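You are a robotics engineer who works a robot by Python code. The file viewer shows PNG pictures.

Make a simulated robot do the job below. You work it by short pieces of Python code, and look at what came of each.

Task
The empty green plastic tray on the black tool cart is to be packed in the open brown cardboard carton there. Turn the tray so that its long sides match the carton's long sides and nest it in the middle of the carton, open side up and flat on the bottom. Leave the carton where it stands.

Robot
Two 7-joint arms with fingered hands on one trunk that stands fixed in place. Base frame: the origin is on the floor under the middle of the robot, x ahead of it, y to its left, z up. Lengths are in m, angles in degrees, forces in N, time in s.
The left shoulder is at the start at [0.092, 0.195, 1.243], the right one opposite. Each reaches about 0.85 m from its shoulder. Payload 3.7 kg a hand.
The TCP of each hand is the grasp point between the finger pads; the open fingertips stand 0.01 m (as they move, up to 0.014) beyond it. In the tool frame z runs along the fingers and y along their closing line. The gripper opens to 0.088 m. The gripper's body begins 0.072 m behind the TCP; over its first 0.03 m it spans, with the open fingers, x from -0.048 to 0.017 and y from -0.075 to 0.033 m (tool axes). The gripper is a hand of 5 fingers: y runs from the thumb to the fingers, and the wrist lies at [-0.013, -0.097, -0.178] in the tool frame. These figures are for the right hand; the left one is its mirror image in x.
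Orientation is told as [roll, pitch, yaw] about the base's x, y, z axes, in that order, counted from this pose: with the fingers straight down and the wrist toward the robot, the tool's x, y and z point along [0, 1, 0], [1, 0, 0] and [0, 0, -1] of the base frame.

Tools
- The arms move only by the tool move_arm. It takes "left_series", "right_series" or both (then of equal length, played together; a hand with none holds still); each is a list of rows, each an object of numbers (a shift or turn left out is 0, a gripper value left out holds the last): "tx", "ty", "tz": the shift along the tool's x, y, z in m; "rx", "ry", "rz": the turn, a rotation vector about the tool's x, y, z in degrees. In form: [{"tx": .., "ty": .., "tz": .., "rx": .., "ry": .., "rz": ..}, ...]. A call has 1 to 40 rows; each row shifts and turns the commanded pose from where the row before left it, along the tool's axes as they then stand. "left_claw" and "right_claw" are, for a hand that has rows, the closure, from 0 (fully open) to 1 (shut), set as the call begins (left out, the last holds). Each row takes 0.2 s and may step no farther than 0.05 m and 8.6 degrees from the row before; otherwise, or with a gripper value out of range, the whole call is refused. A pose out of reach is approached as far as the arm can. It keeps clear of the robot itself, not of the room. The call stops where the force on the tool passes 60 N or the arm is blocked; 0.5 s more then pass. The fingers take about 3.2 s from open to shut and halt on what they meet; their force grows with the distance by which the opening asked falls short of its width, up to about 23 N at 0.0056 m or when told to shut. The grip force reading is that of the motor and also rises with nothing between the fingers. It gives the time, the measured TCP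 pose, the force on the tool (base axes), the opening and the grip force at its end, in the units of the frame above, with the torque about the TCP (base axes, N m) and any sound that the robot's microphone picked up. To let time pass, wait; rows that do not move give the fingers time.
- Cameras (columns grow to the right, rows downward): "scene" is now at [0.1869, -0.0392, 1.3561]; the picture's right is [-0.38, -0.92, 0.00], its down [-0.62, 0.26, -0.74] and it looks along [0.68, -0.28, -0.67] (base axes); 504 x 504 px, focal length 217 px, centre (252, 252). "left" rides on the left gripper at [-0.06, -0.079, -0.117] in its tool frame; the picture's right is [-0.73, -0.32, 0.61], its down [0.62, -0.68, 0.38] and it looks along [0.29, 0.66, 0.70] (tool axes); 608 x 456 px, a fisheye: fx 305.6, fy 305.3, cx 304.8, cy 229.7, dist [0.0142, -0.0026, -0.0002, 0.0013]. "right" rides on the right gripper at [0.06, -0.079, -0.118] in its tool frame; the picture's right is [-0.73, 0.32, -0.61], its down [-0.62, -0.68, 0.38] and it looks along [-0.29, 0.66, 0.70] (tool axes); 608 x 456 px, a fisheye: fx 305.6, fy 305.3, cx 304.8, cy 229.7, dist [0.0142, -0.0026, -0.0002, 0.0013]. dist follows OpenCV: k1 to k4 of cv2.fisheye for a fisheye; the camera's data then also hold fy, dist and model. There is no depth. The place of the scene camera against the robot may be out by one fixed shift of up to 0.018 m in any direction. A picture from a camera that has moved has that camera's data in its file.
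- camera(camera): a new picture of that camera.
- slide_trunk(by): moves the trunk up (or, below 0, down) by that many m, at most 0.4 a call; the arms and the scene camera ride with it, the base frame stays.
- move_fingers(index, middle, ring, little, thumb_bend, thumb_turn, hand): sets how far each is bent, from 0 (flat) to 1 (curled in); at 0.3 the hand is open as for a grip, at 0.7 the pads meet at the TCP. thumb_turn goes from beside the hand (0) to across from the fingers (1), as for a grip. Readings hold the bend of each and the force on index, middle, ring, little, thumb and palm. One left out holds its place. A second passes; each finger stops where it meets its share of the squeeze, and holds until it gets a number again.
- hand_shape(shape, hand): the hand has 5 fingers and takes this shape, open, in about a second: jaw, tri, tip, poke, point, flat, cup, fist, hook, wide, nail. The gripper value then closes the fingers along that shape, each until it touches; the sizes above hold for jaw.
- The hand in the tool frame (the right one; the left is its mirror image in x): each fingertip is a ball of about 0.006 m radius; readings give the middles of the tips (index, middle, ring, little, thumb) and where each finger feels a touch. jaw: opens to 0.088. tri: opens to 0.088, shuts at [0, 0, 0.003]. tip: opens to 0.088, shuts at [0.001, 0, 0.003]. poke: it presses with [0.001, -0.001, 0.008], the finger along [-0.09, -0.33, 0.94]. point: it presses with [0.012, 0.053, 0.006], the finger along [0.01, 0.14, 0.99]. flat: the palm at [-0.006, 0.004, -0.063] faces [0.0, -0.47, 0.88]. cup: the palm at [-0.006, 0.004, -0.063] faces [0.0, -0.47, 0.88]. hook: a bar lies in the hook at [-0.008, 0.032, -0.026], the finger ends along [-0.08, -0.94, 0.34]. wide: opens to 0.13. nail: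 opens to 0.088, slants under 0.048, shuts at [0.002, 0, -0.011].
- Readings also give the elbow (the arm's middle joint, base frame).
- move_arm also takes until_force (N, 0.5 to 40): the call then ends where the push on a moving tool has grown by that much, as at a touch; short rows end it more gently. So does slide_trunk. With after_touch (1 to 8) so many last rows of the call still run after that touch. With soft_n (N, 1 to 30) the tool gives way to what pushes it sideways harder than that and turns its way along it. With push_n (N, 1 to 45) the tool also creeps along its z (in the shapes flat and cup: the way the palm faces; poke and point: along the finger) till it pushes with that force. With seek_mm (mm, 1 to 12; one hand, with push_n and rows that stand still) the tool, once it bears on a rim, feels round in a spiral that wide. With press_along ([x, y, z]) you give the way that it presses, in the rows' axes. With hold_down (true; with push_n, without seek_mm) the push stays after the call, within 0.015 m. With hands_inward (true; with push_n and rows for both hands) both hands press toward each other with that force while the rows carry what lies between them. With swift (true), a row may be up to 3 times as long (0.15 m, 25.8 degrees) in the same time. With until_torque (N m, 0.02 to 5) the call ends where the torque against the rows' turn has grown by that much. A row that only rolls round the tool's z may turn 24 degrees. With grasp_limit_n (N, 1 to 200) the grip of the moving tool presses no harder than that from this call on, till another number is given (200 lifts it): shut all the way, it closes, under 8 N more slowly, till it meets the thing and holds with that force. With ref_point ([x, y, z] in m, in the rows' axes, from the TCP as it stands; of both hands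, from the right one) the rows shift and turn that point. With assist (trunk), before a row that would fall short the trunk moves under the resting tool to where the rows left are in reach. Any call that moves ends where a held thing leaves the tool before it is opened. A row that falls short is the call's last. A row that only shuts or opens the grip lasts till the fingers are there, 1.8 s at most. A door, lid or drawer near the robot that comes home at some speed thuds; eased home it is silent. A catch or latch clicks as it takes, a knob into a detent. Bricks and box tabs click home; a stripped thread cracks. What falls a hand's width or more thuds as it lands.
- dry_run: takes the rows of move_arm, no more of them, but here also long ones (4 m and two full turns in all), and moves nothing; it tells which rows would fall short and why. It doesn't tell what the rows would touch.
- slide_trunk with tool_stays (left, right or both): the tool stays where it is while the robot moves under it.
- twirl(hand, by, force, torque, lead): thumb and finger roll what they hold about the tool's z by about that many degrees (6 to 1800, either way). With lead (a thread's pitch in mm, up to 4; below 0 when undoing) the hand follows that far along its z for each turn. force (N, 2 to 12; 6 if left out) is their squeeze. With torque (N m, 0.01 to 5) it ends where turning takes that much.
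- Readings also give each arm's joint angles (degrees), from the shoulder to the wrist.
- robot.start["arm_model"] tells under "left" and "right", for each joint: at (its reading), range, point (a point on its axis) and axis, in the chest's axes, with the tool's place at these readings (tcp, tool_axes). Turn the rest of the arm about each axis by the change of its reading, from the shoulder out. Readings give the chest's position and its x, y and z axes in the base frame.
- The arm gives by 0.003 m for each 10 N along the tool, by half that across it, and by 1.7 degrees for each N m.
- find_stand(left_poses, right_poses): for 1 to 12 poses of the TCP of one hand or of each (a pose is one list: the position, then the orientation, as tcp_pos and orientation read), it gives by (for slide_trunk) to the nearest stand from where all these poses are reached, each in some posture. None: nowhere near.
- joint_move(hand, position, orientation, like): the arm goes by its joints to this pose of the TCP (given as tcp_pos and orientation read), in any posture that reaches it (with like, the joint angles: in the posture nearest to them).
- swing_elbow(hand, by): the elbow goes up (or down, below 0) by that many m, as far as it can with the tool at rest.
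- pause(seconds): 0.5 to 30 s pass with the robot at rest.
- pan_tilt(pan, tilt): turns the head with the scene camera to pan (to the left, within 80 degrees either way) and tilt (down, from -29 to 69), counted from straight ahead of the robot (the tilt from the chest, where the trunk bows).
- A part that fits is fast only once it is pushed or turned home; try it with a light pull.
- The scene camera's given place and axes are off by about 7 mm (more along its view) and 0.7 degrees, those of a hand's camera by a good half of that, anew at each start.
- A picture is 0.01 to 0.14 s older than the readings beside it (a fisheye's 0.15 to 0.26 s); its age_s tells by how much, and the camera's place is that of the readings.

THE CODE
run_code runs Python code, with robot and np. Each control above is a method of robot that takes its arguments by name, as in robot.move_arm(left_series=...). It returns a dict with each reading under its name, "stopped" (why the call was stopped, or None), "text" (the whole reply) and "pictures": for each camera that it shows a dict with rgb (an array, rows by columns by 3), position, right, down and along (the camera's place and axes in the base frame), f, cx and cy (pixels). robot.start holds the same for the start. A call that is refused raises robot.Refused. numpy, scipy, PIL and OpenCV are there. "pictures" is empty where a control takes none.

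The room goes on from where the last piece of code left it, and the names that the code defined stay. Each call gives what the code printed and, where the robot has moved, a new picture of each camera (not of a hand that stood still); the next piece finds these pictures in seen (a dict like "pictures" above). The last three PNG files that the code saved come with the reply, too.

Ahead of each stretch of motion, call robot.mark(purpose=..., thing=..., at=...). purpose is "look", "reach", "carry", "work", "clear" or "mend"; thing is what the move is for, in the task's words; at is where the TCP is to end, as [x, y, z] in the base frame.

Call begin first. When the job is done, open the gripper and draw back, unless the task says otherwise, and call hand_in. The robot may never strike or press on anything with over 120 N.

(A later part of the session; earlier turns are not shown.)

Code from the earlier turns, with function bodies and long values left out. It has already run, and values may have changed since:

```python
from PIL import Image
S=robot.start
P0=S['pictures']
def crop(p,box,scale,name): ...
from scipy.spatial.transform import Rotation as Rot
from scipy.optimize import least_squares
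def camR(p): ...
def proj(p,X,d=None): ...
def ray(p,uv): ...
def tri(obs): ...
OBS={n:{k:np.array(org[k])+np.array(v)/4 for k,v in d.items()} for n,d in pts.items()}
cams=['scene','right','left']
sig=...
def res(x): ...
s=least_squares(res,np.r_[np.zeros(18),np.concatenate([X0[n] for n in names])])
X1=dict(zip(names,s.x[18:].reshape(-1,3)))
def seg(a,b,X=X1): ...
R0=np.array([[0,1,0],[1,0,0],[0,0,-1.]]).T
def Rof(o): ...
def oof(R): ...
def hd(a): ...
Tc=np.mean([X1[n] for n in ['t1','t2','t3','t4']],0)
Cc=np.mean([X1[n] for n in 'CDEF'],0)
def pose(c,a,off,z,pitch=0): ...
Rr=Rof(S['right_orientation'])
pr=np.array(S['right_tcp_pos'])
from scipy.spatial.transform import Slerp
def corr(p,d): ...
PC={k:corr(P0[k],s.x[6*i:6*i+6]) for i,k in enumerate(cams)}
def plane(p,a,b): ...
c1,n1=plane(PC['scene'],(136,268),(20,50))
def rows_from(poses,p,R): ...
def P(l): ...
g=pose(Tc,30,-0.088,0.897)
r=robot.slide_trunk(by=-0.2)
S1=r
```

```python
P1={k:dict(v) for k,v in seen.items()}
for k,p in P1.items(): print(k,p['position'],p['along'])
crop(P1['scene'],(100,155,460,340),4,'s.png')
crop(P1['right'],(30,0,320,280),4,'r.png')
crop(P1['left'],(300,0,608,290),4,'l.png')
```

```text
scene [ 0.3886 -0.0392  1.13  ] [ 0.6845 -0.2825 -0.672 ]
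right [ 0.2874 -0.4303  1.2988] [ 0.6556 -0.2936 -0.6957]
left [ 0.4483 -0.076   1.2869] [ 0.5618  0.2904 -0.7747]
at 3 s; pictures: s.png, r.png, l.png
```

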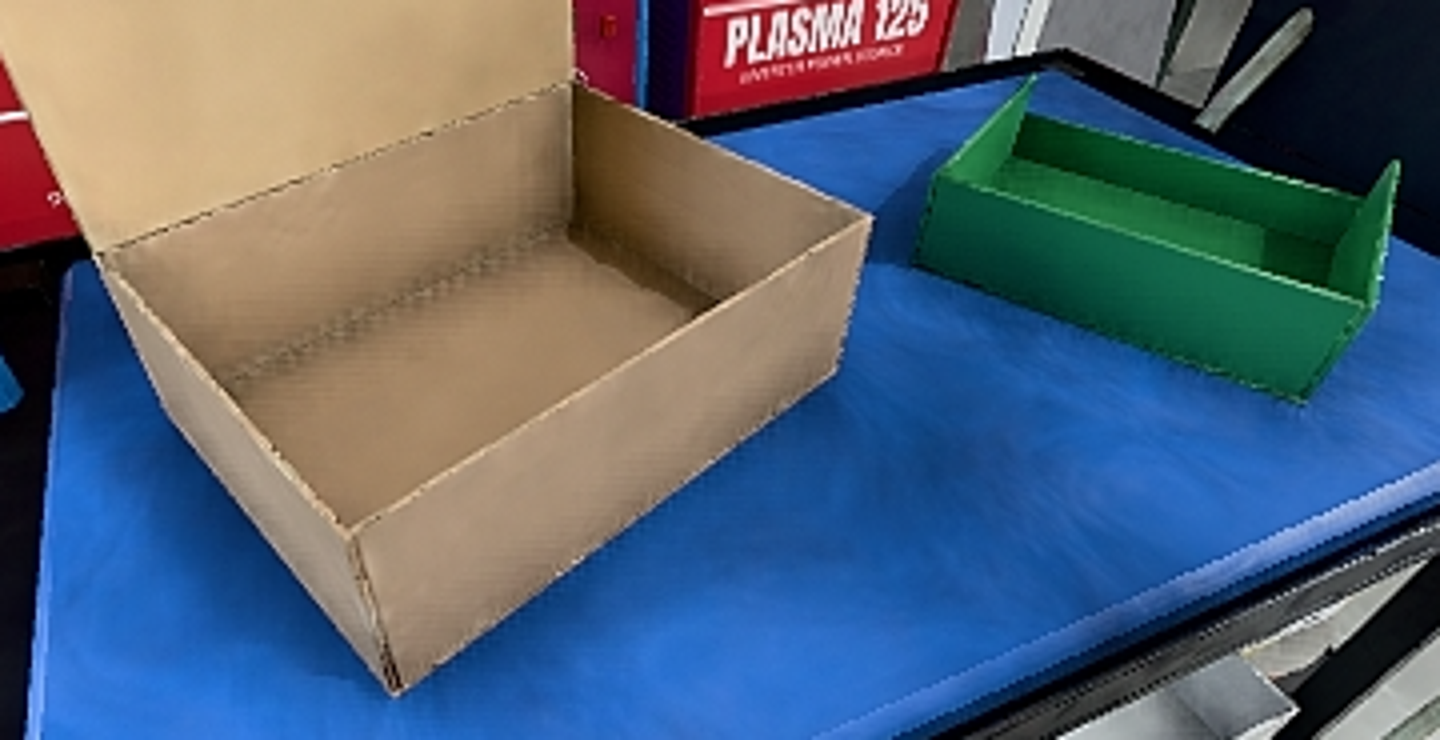

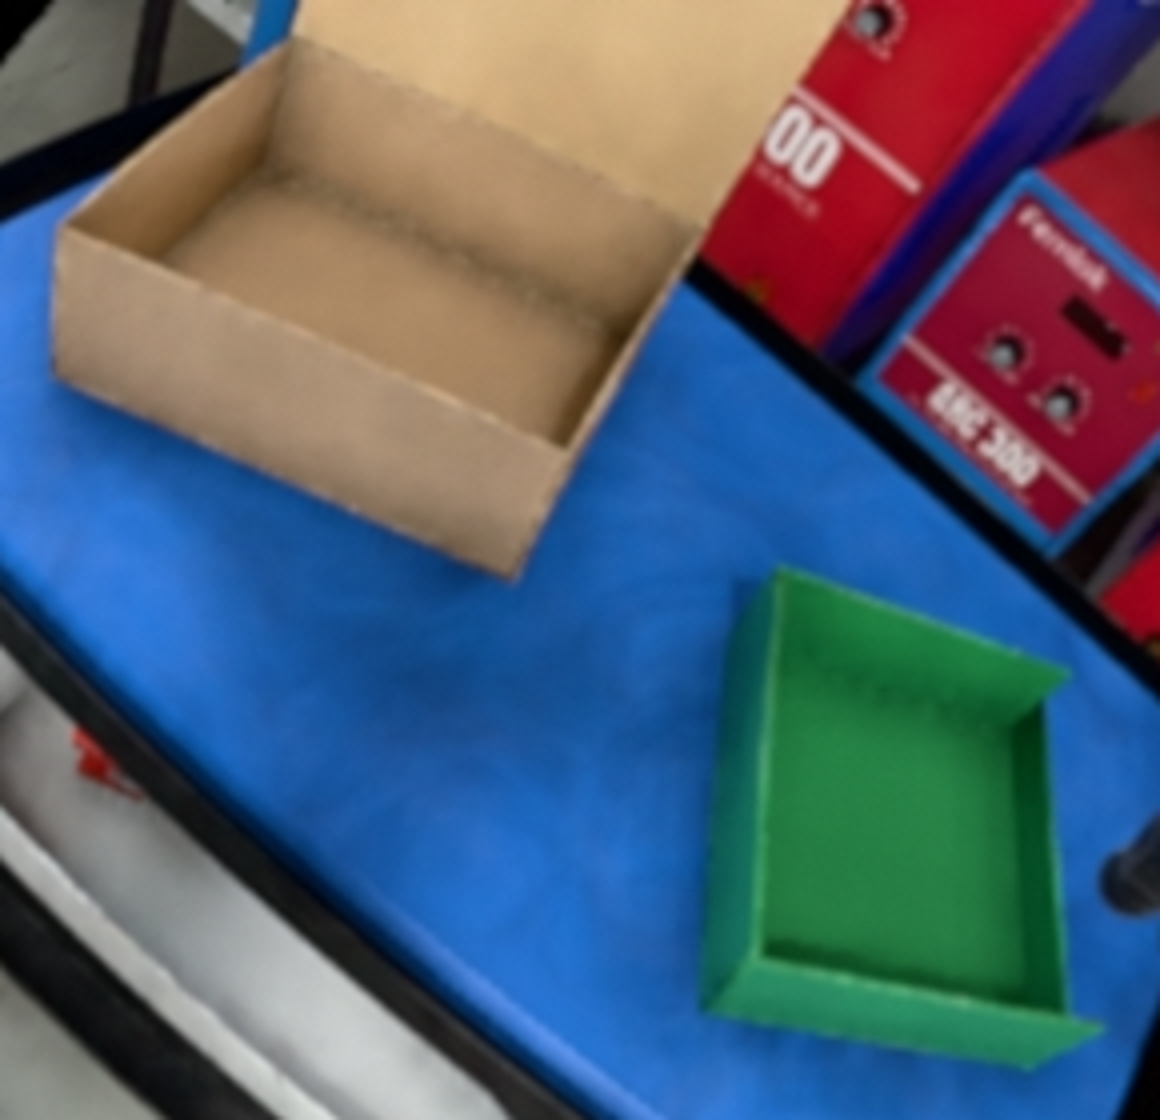

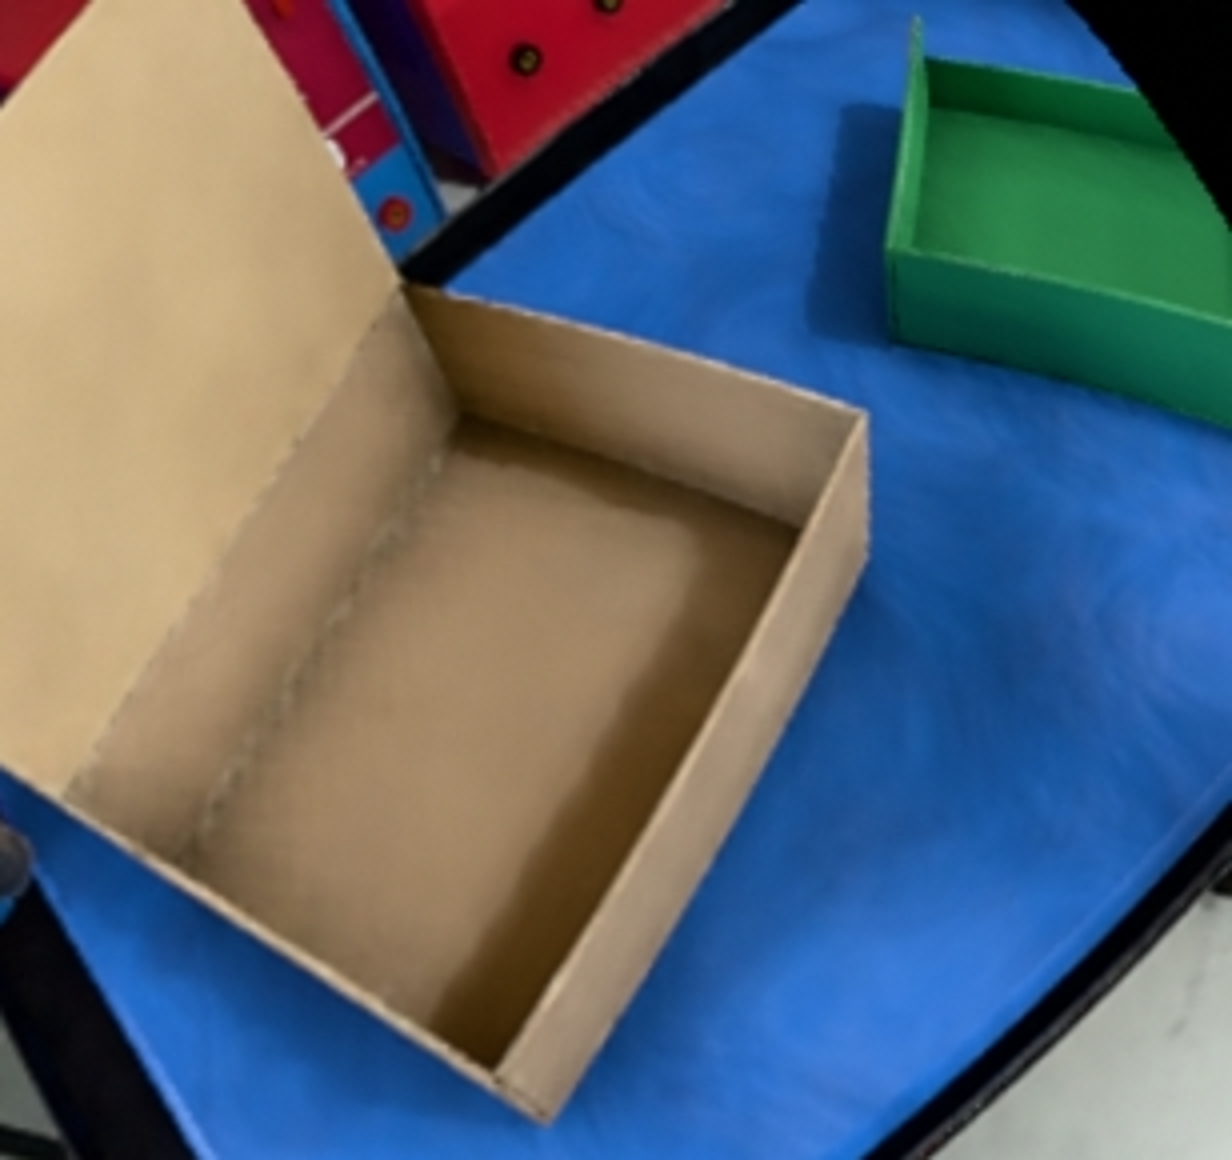

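```python
def mk(o,sc,d): return {n:np.array(o)+np.array(v)/sc for n,v in d.items()}
VIEWS=[(k,P0[k],{n:OBS[n][k] for n in OBS if k in OBS[n] and n not in('A','B','m1')}) for k in cams]
VIEWS+=[('scene',P1['scene'],mk((100,155),4,dict(C=(97,256),D=(577,79),E=(349,537),F=(873,216),G=(396,697),H=(836,372),t1=(934,176),t2=(1371,309),t3=(1033,76),t4=(1399,159),t5=(915,264),t6=(1304,405)))),
('right',P1['right'],mk((30,0),4,dict(C=(292,33),D=(706,230),E=(60,226),F=(571,456),G=(54,374),H=(515,583),t1=(778,567),t2=(755,958),t3=(1073,674),t4=(1106,1027),t6=(703,1010),t7=(1030,1069)))),
('left',P1['left'],mk((300,0),4,dict(C=(57,801),D=(402,280),E=(501,1085),F=(867,411),G=(548,1126),H=(869,556),t1=(887,246),t3=(916,14),t5=(891,341))))]
def box(cx,cy,a,L,W,z0,H):
    u=hd(a);v=hd(a+90);c=np.array([cx,cy,z0]);up=np.array([0,0,H])
    return lambda i,j,k:c+i*u*L/2+j*v*W/2+k*up
def model(m):
    z0=m[0]; c=box(*m[1:6],z0,m[6]); t=box(*m[7:12],z0,m[12])
    return dict(C=c(1,-1,1),D=c(-1,-1,1),E=c(1,1,1),F=c(-1,1,1),G=c(1,1,0),H=c(-1,1,0),
      t1=t(1,1,1),t2=t(-1,1,1),t3=t(1,-1,1),t4=t(-1,-1,1),t5=t(1,1,0),t6=t(-1,1,0),t7=t(-1,-1,0))
def camd(p,d): R=camR(p); return np.r_[R@d[:3],R@d[3:]]
def BA():
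    def res(x):
        X=model(x[:13]); D=dict(zip(cams,x[13:31].reshape(3,6))); E=x[31:].reshape(-1,6); r=[]
        for (k,p,o),e in zip(VIEWS,E):
            r+=list(((proj(p,np.array([X[n] for n in o]),camd(p,D[k])+e)-np.array(list(o.values())))/0.5).ravel())
            r+=list(e/np.r_[[0.0007]*3,[np.radians(0.1)]*3])
        for k in cams: r+=list(D[k]/sig[k])
        return np.array(r)
    s=least_squares(res,np.r_[0.856,0.681,-0.135,110,0.25,0.19,0.087,0.65,-0.4935,30,0.19,0.158,0.06,np.zeros(18+6*len(VIEWS))],x_scale='jac')
    sd=np.sqrt(np.diag(np.linalg.inv(s.jac.T@s.jac)))
    print('cost',s.cost,len(s.fun)); print(np.round(s.x[:13],4)); print(np.round(sd[:13],4))
    D=dict(zip(cams,s.x[13:31].reshape(3,6)))
    for k in cams: print(k,np.round(D[k][:3],4),np.round(np.degrees(D[k][3:]),2))
    return s.x[:13],D
np.set_printoptions(suppress=True,linewidth=150)
M,DC=BA()
Tc=np.r_[M[7:9],0];Cc=np.r_[M[1:3],0]
pr=np.array(S1['right_tcp_pos']);Rr=Rof(S1['right_orientation'])
ps=[pose(Tc,30,-0.09,0.98,5),pose(Tc,30,-0.09,0.895,5),pose(Tc,30,-0.09,1.04,5),pose((Tc+Cc)/2-[0.03,0,0],70,-0.09,1.04,5),pose(Cc,110,-0.09,1.04,5),pose(Cc,110,-0.09,0.895,5)]
print(robot.dry_run(right_series=rows_from([P(l) for l in ps],pr,Rr))['text'])
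```

```text
cost 55.808704399621796 186
[  0.8531   0.6779  -0.1356 110.0438   0.2517   0.192    0.0873   0.6504  -0.4978  30.0322   0.1929   0.1637   0.0562]
[0.0031 0.0028 0.0026 0.2017 0.0011 0.001  0.0007 0.0029 0.0027 0.2204 0.0009 0.001  0.0006]
scene [ 0.022   0.0004 -0.0031] [0.17 0.21 0.23]
right [ 0.001  -0.0013 -0.003 ] [ 0.03 -0.19 -0.15]
left [-0.0002 -0.0007  0.0029] [-0.28  0.34  0.15]
every row is in reach
right fingertips at the last pose, as now bent (base frame): [[0.688, -0.175, 0.887], [0.701, -0.17, 0.886], [0.714, -0.165, 0.889], [0.726, -0.161, 0.905], [0.727, -0.266, 0.896]]
at 3 s; pictures: scene
```

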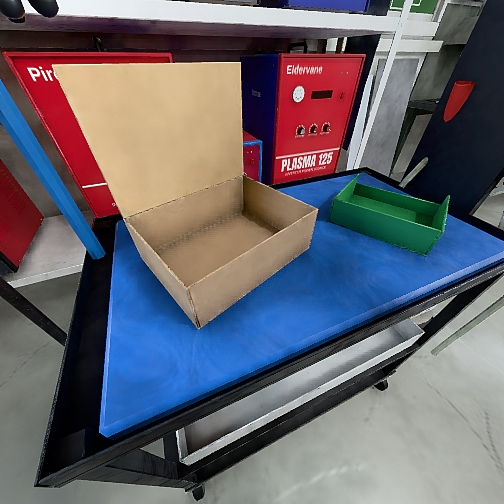

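```python
def ease(t): return t*t*(3-2*t)
def bez(pts,t):
    pts=[np.array(p,float) for p in pts]
    while len(pts)>1: pts=[(1-t)*a+t*b for a,b in zip(pts,pts[1:])]
    return pts[0]
def path(p,R,q,Q,n,via=()):
    sl=Slerp([0,1],Rot.from_matrix([R,Q]))
    return [(bez([p,*via,q],ease((i+1)/n)),sl(ease((i+1)/n)).as_matrix()) for i in range(n)]
def cur(r): return np.array(r['right_tcp_pos']),Rof(r['right_orientation'])
def show(r):
    print('\n'.join(l for l in r['text'].split('\n') if not l.startswith('left_') or l.startswith('left_tcp'))); print('stopped',r['stopped'])
wall=Tc-hd(30)*(M[10]/2-0.0015)+hd(120)*0.005
gp=wall+hd(30)*0.004
pre=gp+[0,0,0.955]; Rg=Rof([0,5,30])
robot.mark(purpose='reach',thing='green plastic tray',at=[float(gp[0]),float(gp[1]),0.888])
ps=path(pr,Rr,pre,Rg,14,via=[pre+[-0.01,0,0.11]])
r=robot.move_arm(right_series=rows_from(ps,pr,Rr),right_claw=0.55); show(r); S2=r
```

```text
clock: 6.1
left_tcp_pos: [0.516, -0.0165, 1.1577]
right_tcp_pos: [0.5711, -0.5395, 0.953]
right_orientation: [0.2, 4.9, 30.0]
right_ft_force: [0.4, 0.5, 0.6]
right_wrist_torque: [-0.02, 0.0, 0.0]
right_grip_width: 0.0384
right_finger_force: 0.1
right_shape: jaw
right_bend: [0.52, 0.52, 0.52, 0.52, 0.53, 1.0]
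right_finger forces: [0.0, 0.0, 0.1, 0.0, 0.1, 0.0]
right_fingertips: [[0.0053, 0.026, 0.0031], [-0.009, 0.0262, 0.0034], [-0.0228, 0.0261, -0.0002], [-0.0356, 0.0292, -0.0105], [0.0003, -0.0265, 0.0024]]
right_joint angles: [110.8, 102.5, -53.9, 93.1, 115.1, -77.6, -37.0]
right_elbow: [0.2141, -0.5264, 1.0638]
right joints allow a turn about the tool's z of: [110.0, -50.0]
trunk travel left (down, up): [-0.061, 0.354]
chest position: [0.2373, 0.0001, 1.0438]
chest axes: [[0.7221, 0.0, -0.6918], [0.0, 1.0, 0.0], [0.6918, 0.0, 0.7221]]
head pan, tilt: [-22.4, 42.3]
stopped None
at 6 s; pictures: scene, right
```

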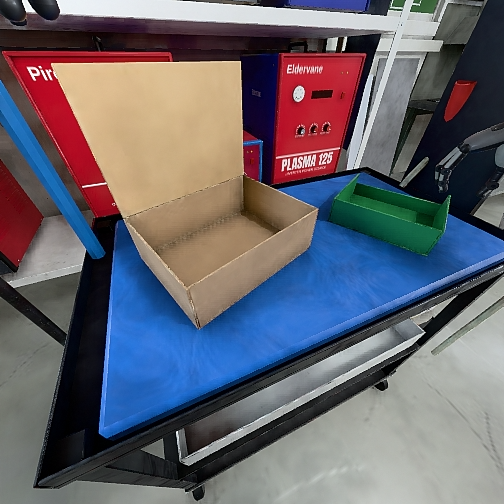

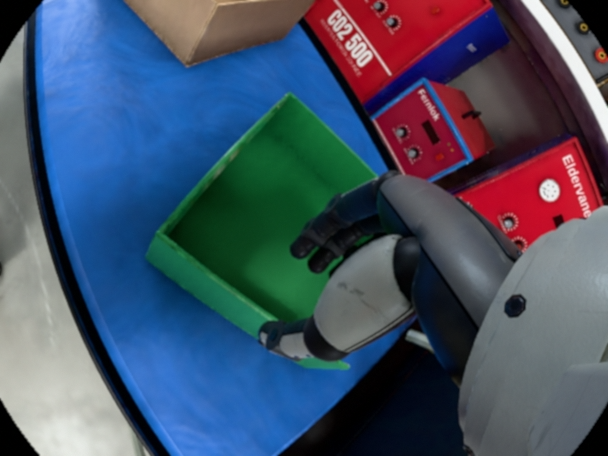

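```python
from PIL import ImageDraw
P2={k:dict(v) for k,v in seen.items()}
def cc(k,p): return corr(p,camd(p,DC[k]))
def overlay(k,p,box_,scale,name,X,gain=1.0):
    a=(255*(np.asarray(p['rgb'])/255.)**(1/gain)).astype(np.uint8)
    im=Image.fromarray(a).crop(box_); im=im.resize((im.width*scale,im.height*scale),Image.BICUBIC)
    d=ImageDraw.Draw(im)
    for n,x in X.items():
        u,v=(proj(cc(k,p),x)[0]-np.array(box_[:2]))*scale
        d.ellipse((u-2,v-2,u+2,v+2),fill='red'); d.text((u+6,v-12),f'{n} {u:.0f},{v:.0f}',fill='yellow')
    im.save(name)
def tips(r):
    p,R=cur(r); return {n:p+R@np.array(t) for n,t in zip(['i','m','r','l','th'],r['right_fingertips'])}
overlay('right',P2['right'],(120,40,440,390),4,'r.png',{**model(M),**tips(S2)},1.3)
overlay('scene',P2['scene'],(324,110,504,270),7,'s.png',{**model(M),**tips(S2)},1.6)
```

```text
at 6 s; pictures: r.png, s.png
```

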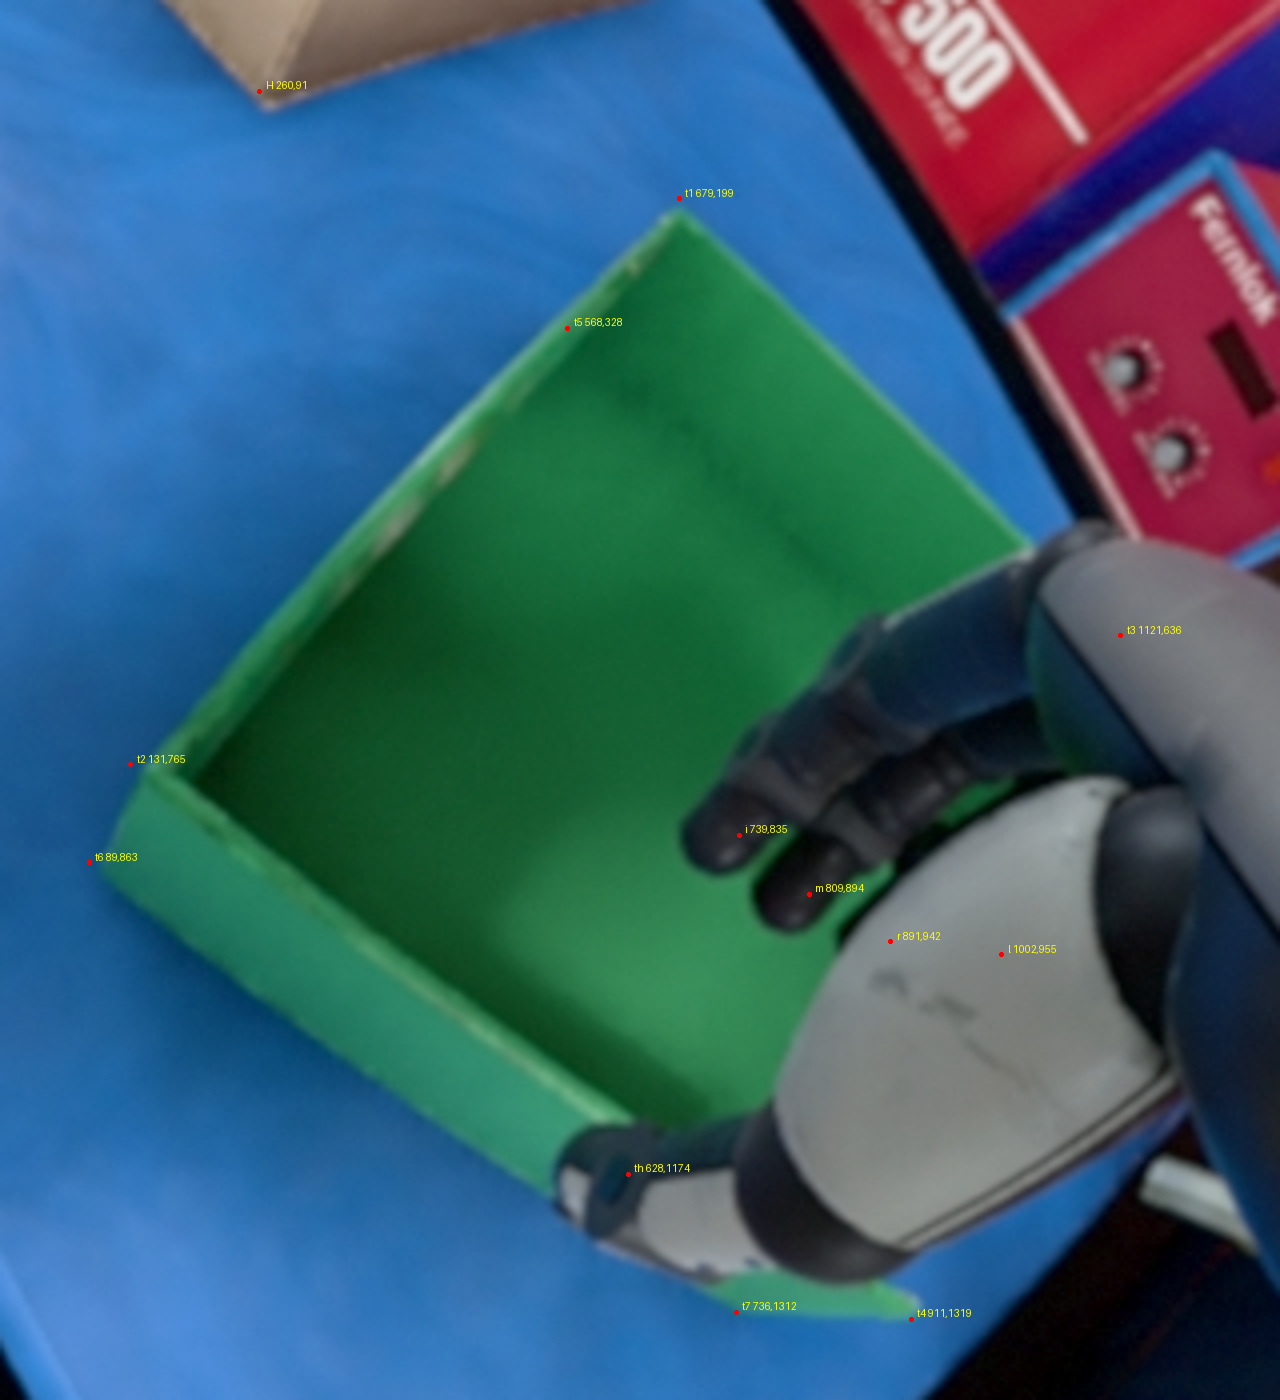

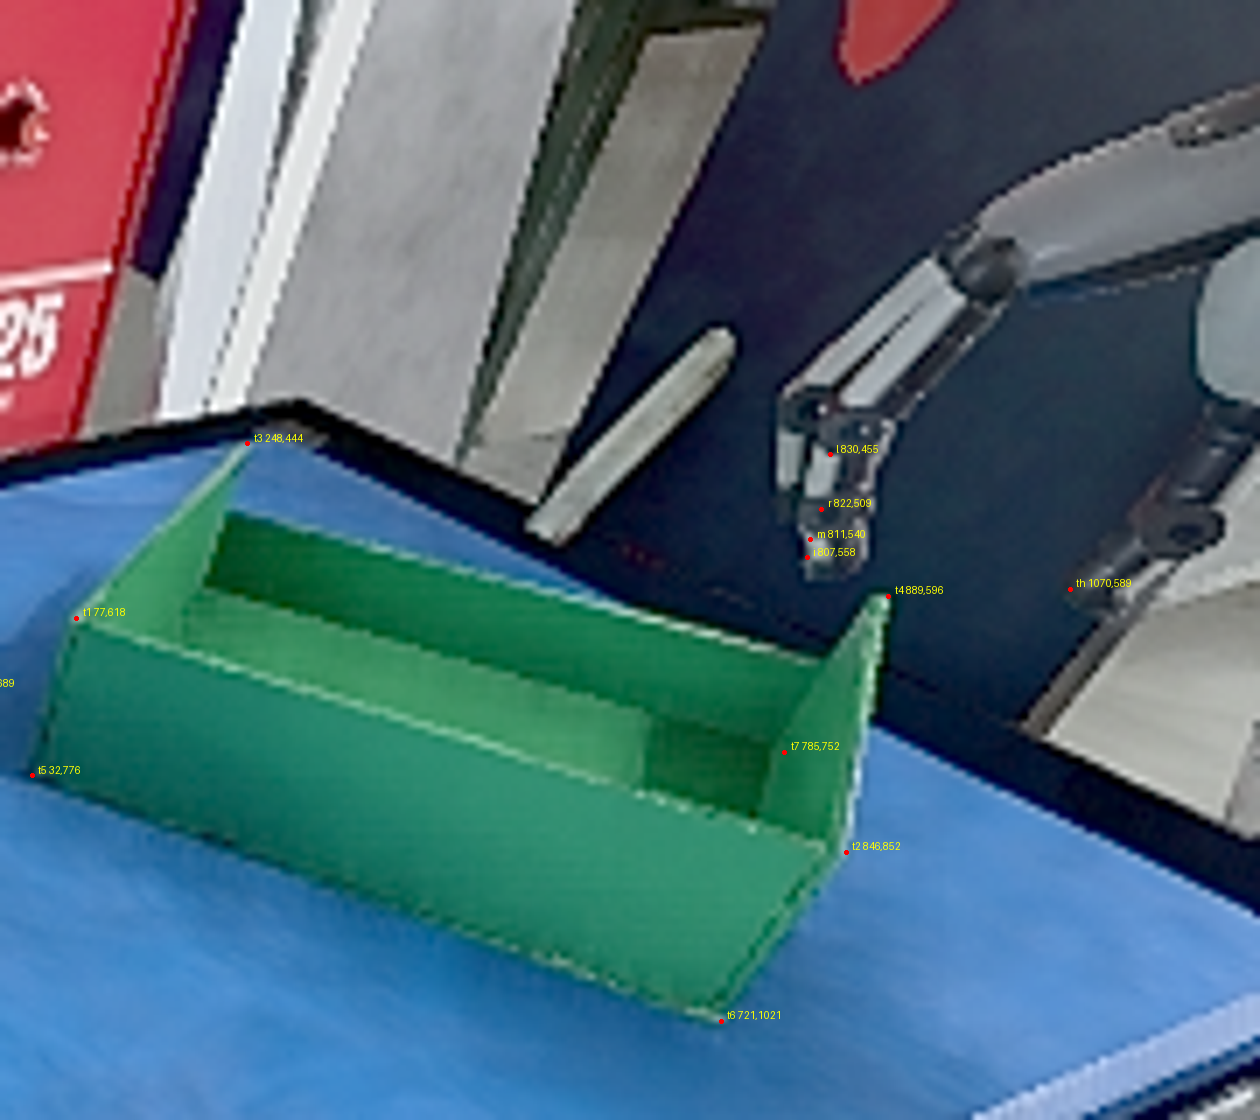

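```python
T2=tips(S2)
KN={'i2':T2['i'],'m2':T2['m'],'th2':T2['th']}
VIEWS+=[('right',P2['right'],mk((120,40),4,dict(H=(270,111),t1=(677,205),t2=(146,767),t6=(101,868),t4=(920,1319),i2=(724,836),m2=(795,895)))),
        ('scene',P2['scene'],mk((324,110),7,dict(t1=(78,618),t2=(846,852),t3=(248,444),t4=(889,596),t6=(721,1021),i2=(833,555),th2=(1098,588))))]
_model=model
def model(m): return {**_model(m),**KN}
M,DC=BA()
p,R=cur(S2)
for nm,uv in [('thumb tip',(1098,588)),('thumb dip',(1180,530)),('dip outer',(1225,540)),('thumb pip',(1245,405)),('idx pip',(845,430)),('idx mcp',(985,270)),('meta inner',(1197,310))]:
    c,v=ray(cc('scene',P2['scene']),np.array((324,110))+np.array(uv)/7); c=R.T@(c-p); v=R.T@v
    x=0.008 if 'idx' in nm else 0.002
    print(nm,np.round(c+v*(x-c[0])/v[0],4))
for nm,uv in [('pip in',(770,1105)),('pip out',(800,1280)),('meta out',(900,1270)),('meta out2',(1050,1190)),('base out',(1170,1090)),('meta in',(900,900))]:
    c,v=ray(cc('right',P2['right']),np.array((120,40))+np.array(uv)/4); c=R.T@(c-p); v=R.T@v
    print(nm,[np.round(c+v*(x-c[0])/v[0],4) for x in (-0.005,0,0.005)])
for n in ['t1','t2','t3','t4','t6']: print(n,np.round(R.T@(model(M)[n]-p),4))
```

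```text
cost 75.47518341941019 226
[  0.8488   0.6844  -0.1338 110.2099   0.2546   0.1942   0.088    0.6568  -0.4992  30.2153   0.1945   0.1659   0.0573]
[0.0008 0.0013 0.001  0.178  0.0007 0.0008 0.0006 0.0006 0.0004 0.1829 0.0006 0.0007 0.0005]
scene [ 0.0191  0.0006 -0.001 ] [0.24 0.13 0.15]
right [ 0.0029 -0.0002 -0.0011] [ 0.34 -0.18 -0.11]
left [-0.0026 -0.0022  0.0045] [-0.33  0.22  0.07]
thumb tip [ 0.002  -0.0264  0.0013]
thumb dip [ 0.002  -0.0338 -0.0148]
dip outer [ 0.002  -0.042  -0.0139]
thumb pip [ 0.002  -0.0314 -0.0434]
idx pip [ 0.008   0.0353 -0.0295]
idx mcp [ 0.008   0.0244 -0.0678]
meta inner [ 0.002  -0.0148 -0.0618]
pip in [array([-0.005 , -0.0167, -0.0165]), array([ 0.    , -0.0216, -0.0247]), array([ 0.005 , -0.0265, -0.0329])]
pip out [array([-0.005 , -0.0399, -0.0326]), array([ 0.    , -0.043 , -0.0395]), array([ 0.005 , -0.046 , -0.0464])]
meta out [array([-0.005 , -0.0401, -0.0458]), array([ 0.    , -0.0432, -0.0517]), array([ 0.005 , -0.0462, -0.0575])]
meta out2 [array([-0.005 , -0.0348, -0.0606]), array([ 0.    , -0.0383, -0.0653]), array([ 0.005 , -0.0418, -0.07  ])]
base out [array([-0.005 , -0.0281, -0.0708]), array([-0.    , -0.0321, -0.0748]), array([ 0.005 , -0.0361, -0.0787])]
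meta in [array([-0.005 ,  0.0092, -0.0279]), array([ 0.    ,  0.0023, -0.0352]), array([ 0.005 , -0.0046, -0.0424])]
t1 [0.0753 0.1946 0.0306]
t2 [0.0745 0.0009 0.0472]
t3 [-0.0906  0.1953  0.03  ]
t4 [-0.0914  0.0015  0.0466]
t6 [0.0743 0.0058 0.1043]
at 6 s; pictures: none, as the robot has not moved
```

```python
r=robot.move_fingers(hand='right',index=0.84,middle=0.84,ring=0.84,little=0.84,thumb_bend=0.42); show(r); S3=r
```

```text
clock: 7.3
left_tcp_pos: [0.5162, -0.0166, 1.1575]
right_tcp_pos: [0.5712, -0.5395, 0.953]
right_orientation: [0.2, 4.8, 30.0]
right_ft_force: [0.1, 0.4, 0.4]
right_mean force: [-0.17, 0.04, 0.3]
right_wrist_torque: [0.0, 0.03, -0.03]
right_grip_width: 0.0161
right_finger_force: 0.1
right_shape: fingers
right_bend: [0.79, 0.8, 0.79, 0.78, 0.48, 1.0]
right_finger forces: [0.1, 0.0, 0.0, 0.0, 0.0, 0.1]
right_fingertips: [[0.0041, -0.0083, -0.0102], [-0.0082, -0.0088, -0.0127], [-0.0209, -0.0094, -0.0146], [-0.0303, -0.0065, -0.0187], [-0.0015, -0.0364, 0.0025]]
right_joint angles: [110.9, 102.5, -53.9, 93.1, 115.1, -77.5, -37.0]
right_elbow: [0.2141, -0.5264, 1.0638]
trunk travel left (down, up): [-0.061, 0.354]
chest position: [0.2375, 0.0001, 1.0437]
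chest axes: [[0.7219, 0.0, -0.692], [0.0, 1.0, 0.0], [0.692, 0.0, 0.7219]]
head pan, tilt: [-22.4, 42.3]
stopped None
at 7 s; pictures: scene, right
```

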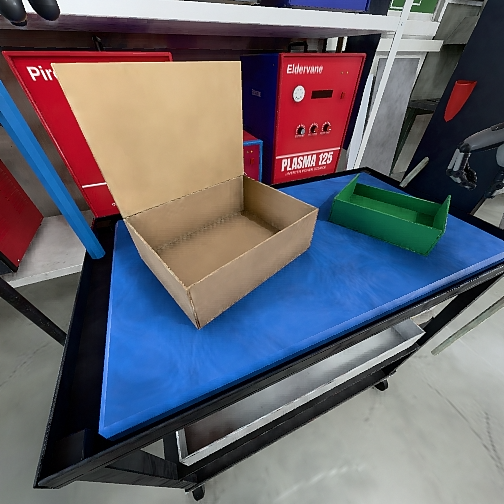

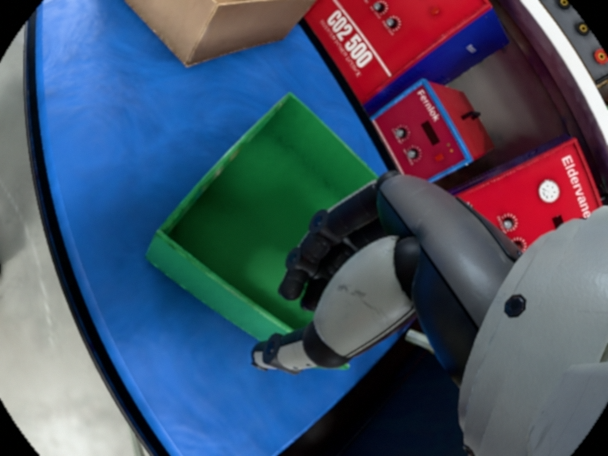

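```python
r=robot.camera(camera='right'); print(r.keys()); print(r['text'])
P3={k:dict(v) for k,v in seen.items()}
overlay('right',r['pictures']['right'],(220,160,440,390),5,'r.png',tips(S3),1.6)
overlay('scene',P3['scene'],(424,110,504,230),9,'s.png',tips(S3),1.8)
```

```text
dict_keys(['stopped', 'text', 'taken', 'pictures'])
taken
at 7 s; pictures: r.png, s.png
```

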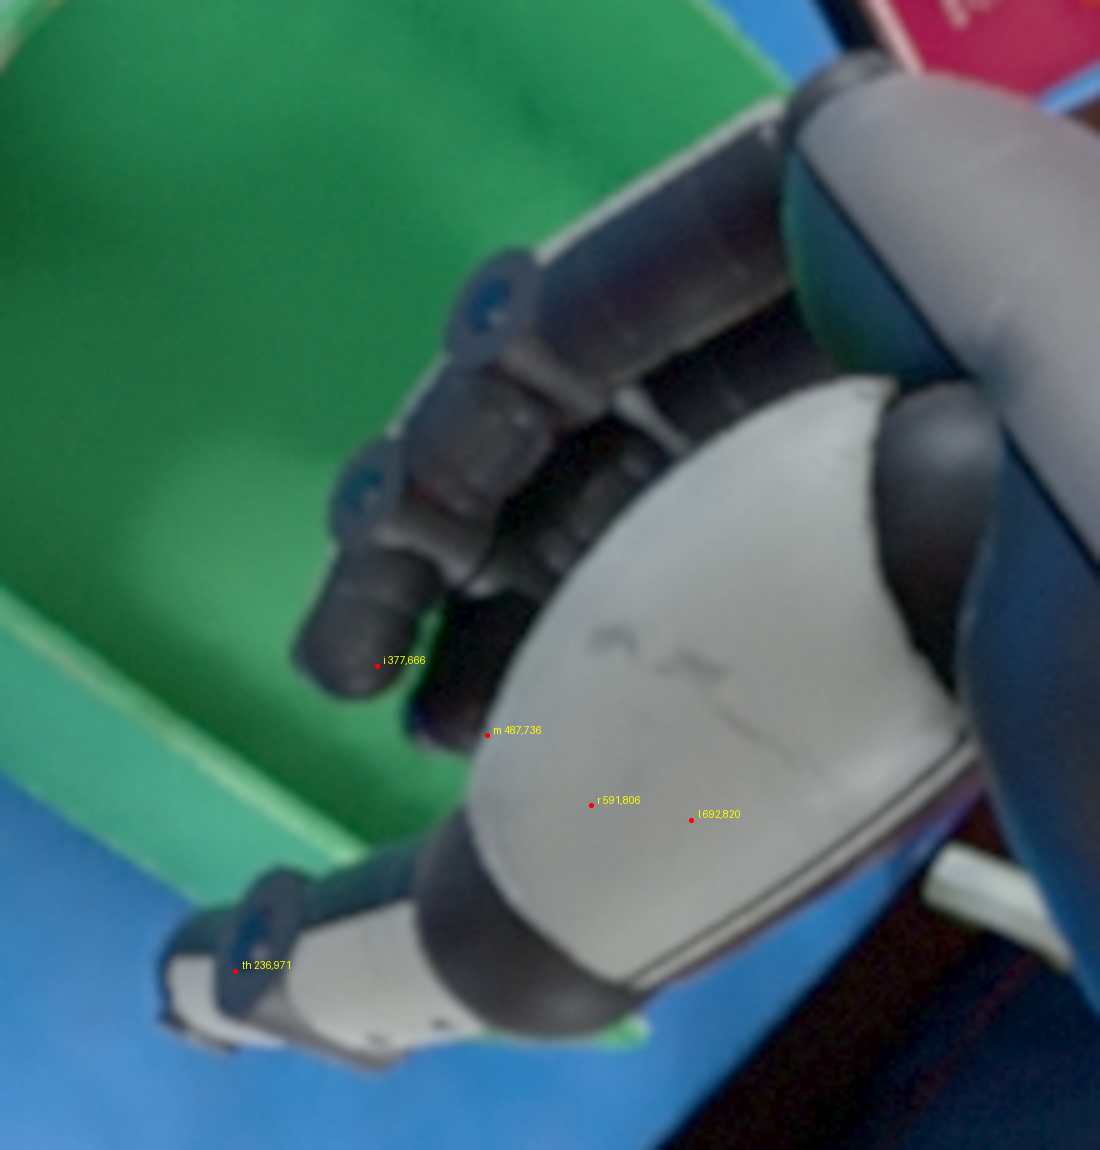

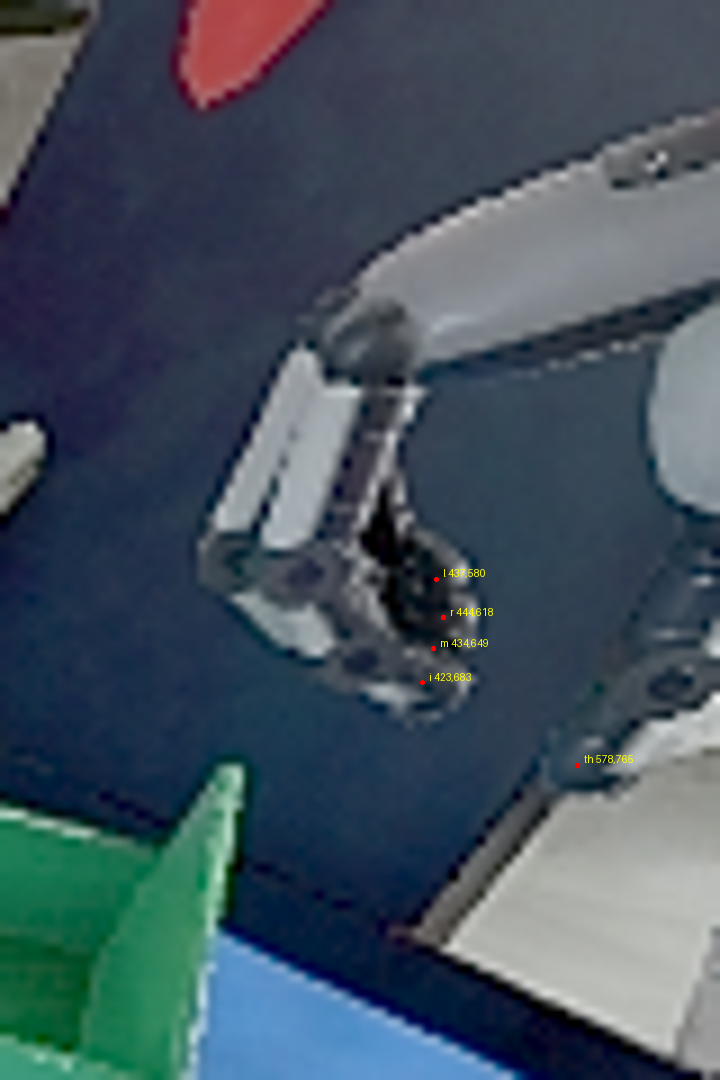

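```python
Tc=np.r_[M[7:9],0];Cc=np.r_[M[1:3],0]; aT=M[9]
face=Tc-hd(aT)*M[10]/2+hd(aT+90)*0.005
Rg=Rof([0,10,aT])
g=face+hd(aT)*0.0185+[0,0,0.873]
p,R=cur(S3)
a=face+hd(aT)*0.023+[0,0,0.922]
sl=Slerp([0,1],Rot.from_matrix([R,Rg]))
ps=[(bez([p,a+[0,0,0.016],a],t),sl(t).as_matrix()) for t in (0.2,0.45,0.72,1)]
ps+=[(bez([a,a-[0,0,0.025],g],t),Rg) for t in (0.25,0.5,0.75,0.92,1)]
robot.mark(purpose='reach',thing='green plastic tray',at=[float(v) for v in g])
r=robot.move_arm(right_series=rows_from(ps,p,R),until_force=4); show(r); S4=r; print(g)
```

```text
clock: 11.2
left_tcp_pos: [0.5163, -0.0166, 1.1574]
right_tcp_pos: [0.5872, -0.5331, 0.8728]
right_orientation: [-0.3, 10.2, 30.3]
right_ft_force: [0.3, 0.0, 0.4]
right_wrist_torque: [-0.02, 0.03, -0.04]
right_grip_width: 0.0186
right_finger_force: 0.0
right_shape: fingers
right_bend: [0.84, 0.84, 0.84, 0.84, 0.38, 1.0]
right_finger forces: [0.1, 0.0, 0.0, 0.0, 0.1, 0.1]
right_fingertips: [[0.0029, -0.0134, -0.0206], [-0.0079, -0.0112, -0.0211], [-0.0203, -0.0132, -0.0253], [-0.0295, -0.0116, -0.0294], [-0.0015, -0.0364, 0.0025]]
right_joint angles: [104.0, 99.7, -59.3, 94.8, 110.4, -68.5, -36.8]
right_elbow: [0.2342, -0.5261, 1.0586]
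right joints allow a turn about the tool's z of: [120.0, -70.0]
trunk travel left (down, up): [-0.061, 0.354]
chest position: [0.2375, 0.0001, 1.0437]
chest axes: [[0.7218, 0.0, -0.6921], [0.0, 1.0, 0.0], [0.6921, 0.0, 0.7218]]
head pan, tilt: [-22.4, 42.3]
stopped None
[ 0.58626543 -0.53447786  0.873     ]
at 11 s; pictures: scene, right
```

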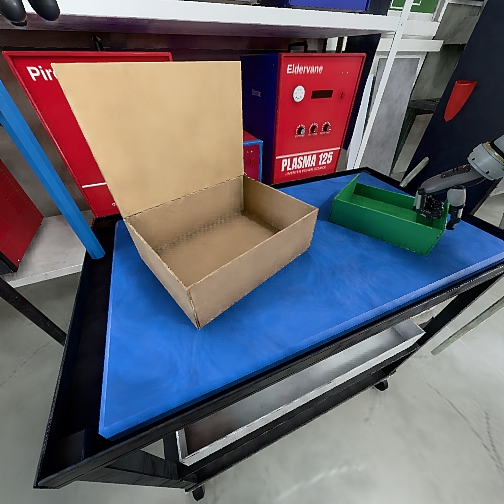

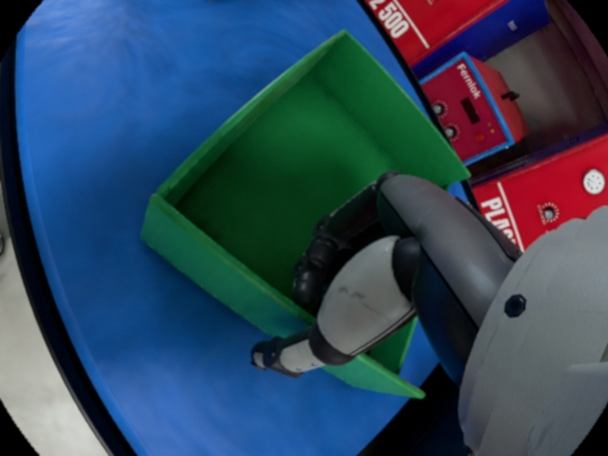

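```python
P4={k:dict(v) for k,v in seen.items()}
overlay('right',P4['right'],(120,10,490,410),3,'r.png',{**_model(M),**tips(S4)},1.4)
r=robot.move_fingers(hand='right',index=0.79,middle=0.795,ring=0.785,little=0.785,thumb_bend=0.62); show(r); S5=r
```

```text
clock: 12.5
left_tcp_pos: [0.5159, -0.0163, 1.1576]
right_tcp_pos: [0.5882, -0.5344, 0.8742]
right_orientation: [-0.3, 10.1, 30.2]
right_ft_force: [-2.4, 0.6, 2.9]
right_mean force: [-1.11, -0.16, 0.97]
right_wrist_torque: [0.01, 0.03, 0.0]
right_grip_width: 0.0018
right_finger_force: 5.2
right_shape: fingers
right_bend: [0.78, 0.79, 0.78, 0.78, 0.6, 1.0]
right_finger forces: [3.7, 0.1, 0.0, 0.0, 5.3, 0.1]
right_fingertips: [[0.0043, -0.0096, -0.008], [-0.0085, -0.0075, -0.0115], [-0.0213, -0.0063, -0.0134], [-0.0293, -0.0055, -0.0204], [-0.0024, -0.0202, 0.0035]]
right_touch: [[0.0054, -0.0124, -0.0055], -, -, -, [-0.0019, -0.0157, 0.0023]]
right_joint angles: [104.0, 99.7, -59.3, 94.8, 110.3, -68.6, -36.7]
right_elbow: [0.2342, -0.5261, 1.0586]
trunk travel left (down, up): [-0.061, 0.354]
chest position: [0.2372, 0.0003, 1.0439]
chest axes: [[0.7222, -0.0001, -0.6917], [0.0, 1.0, -0.0002], [0.6917, 0.0001, 0.7222]]
head pan, tilt: [-22.4, 42.3]
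stopped None
at 12 s; pictures: scene, right, r.png
```

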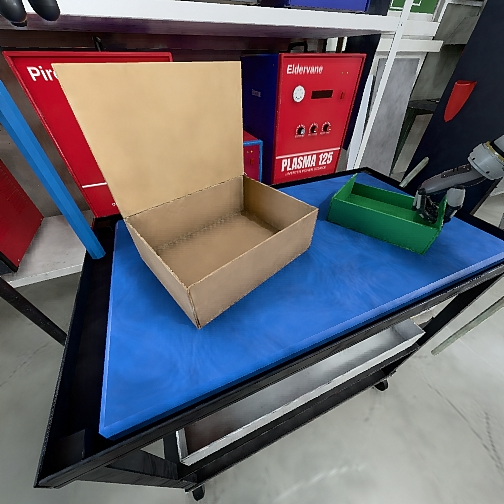

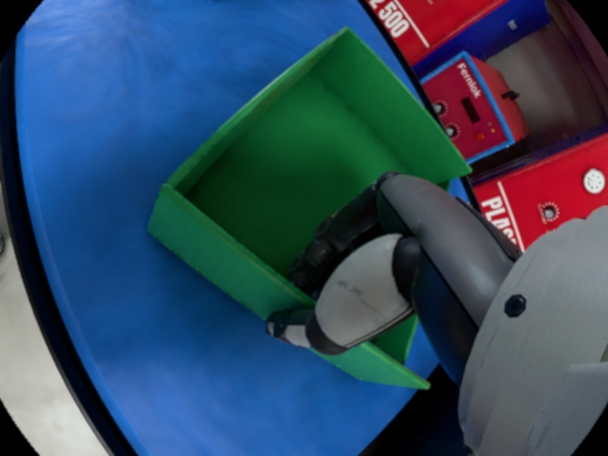

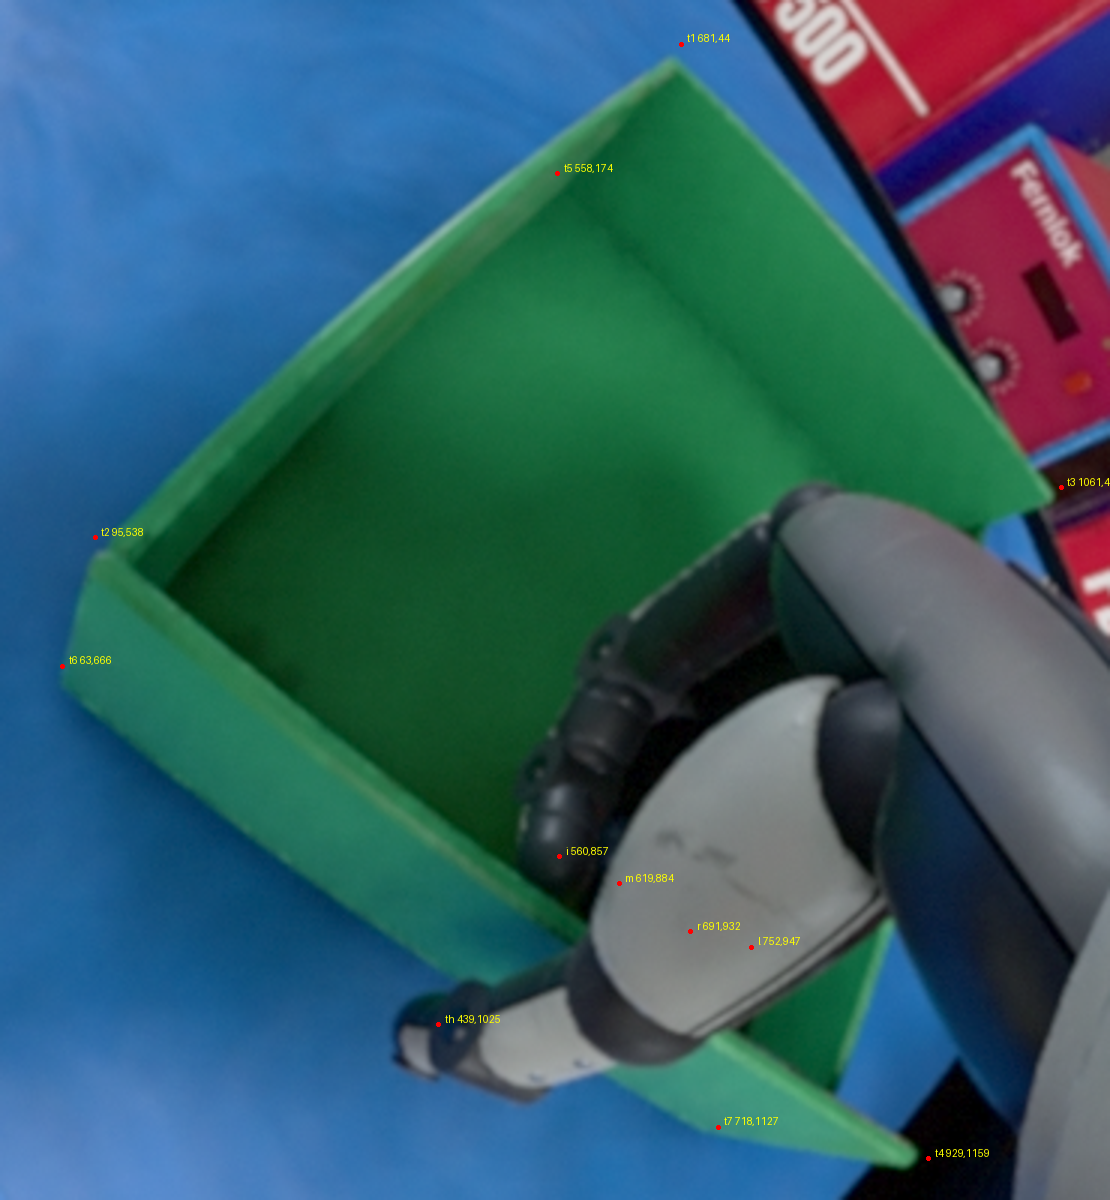

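```python
r=robot.move_fingers(hand='right',middle=0.82,ring=0.81,little=0.815,thumb_bend=0.69); show(r); S6=r
```

```text
clock: 13.7
left_tcp_pos: [0.5159, -0.0163, 1.1577]
right_tcp_pos: [0.5876, -0.5333, 0.8746]
right_orientation: [-0.4, 9.9, 30.8]
right_ft_force: [0.6, 0.3, 3.3]
right_mean force: [-1.3, -0.46, 2.53]
right_wrist_torque: [-0.06, -0.07, 0.24]
right_grip_width: 0.0033
right_finger_force: 17.5
right_shape: fingers
right_bend: [0.78, 0.82, 0.8, 0.81, 0.7, 1.0]
right_finger forces: [2.4, 7.7, 8.4, 0.0, 16.8, 0.0]
right_fingertips: [[0.0049, -0.0091, -0.0088], [-0.0083, -0.0078, -0.0166], [-0.0205, -0.0085, -0.0178], [-0.0292, -0.0093, -0.0251], [-0.002, -0.0196, 0.0048]]
right_touch: [[0.0047, -0.0129, -0.0059], [-0.0112, -0.0137, -0.0143], [-0.023, -0.0159, -0.0154], -, [0.0001, -0.0199, -0.0218]]
right_joint angles: [104.1, 99.6, -59.2, 94.7, 110.6, -68.7, -37.2]
right_elbow: [0.2342, -0.5261, 1.0586]
trunk travel left (down, up): [-0.061, 0.354]
chest position: [0.2372, 0.0004, 1.0439]
chest axes: [[0.7222, -0.0002, -0.6917], [0.0, 1.0, -0.0003], [0.6917, 0.0002, 0.7222]]
head pan, tilt: [-22.4, 42.3]
stopped None
at 14 s; pictures: scene
```

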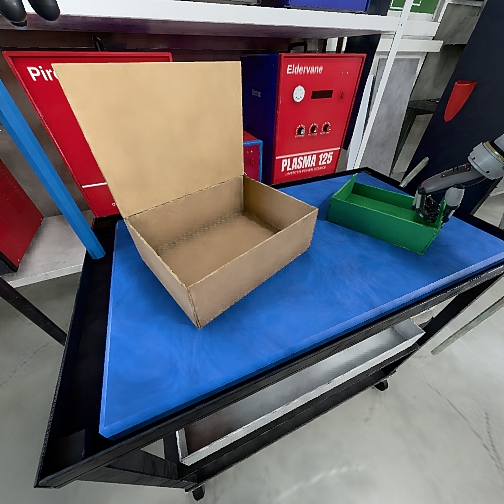

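```python
VIEWS+=[('right',P4['right'],mk((120,10),3,dict(t1=(673,55),t2=(94,556),t6=(61,683),t4=(916,1168),t3=(1056,497),t7=(716,1132))))]
M,DC=BA()
P6={k:robot.camera(camera=k)['pictures'][k] for k in cams}
overlay('right',P6['right'],(120,10,490,410),3,'r.png',{**_model(M),**tips(S6)},1.4)
overlay('scene',P6['scene'],(314,110,504,270),7,'s.png',{**_model(M),**tips(S6)},1.6)
```

```text
cost 93.60297330625824 244
[  0.8486   0.6844  -0.1333 110.1959   0.2549   0.1944   0.0882   0.657   -0.4994  30.2085   0.1948   0.1666   0.0572]
[0.0007 0.0013 0.0009 0.1756 0.0007 0.0007 0.0005 0.0005 0.0004 0.1733 0.0006 0.0005 0.0004]
scene [ 0.0186  0.0009 -0.0015] [0.24 0.14 0.15]
right [ 0.0033 -0.001  -0.0023] [ 0.3  -0.17 -0.12]
left [-0.0032 -0.0018  0.0043] [-0.32  0.22  0.08]
at 14 s; pictures: r.png, s.png
```

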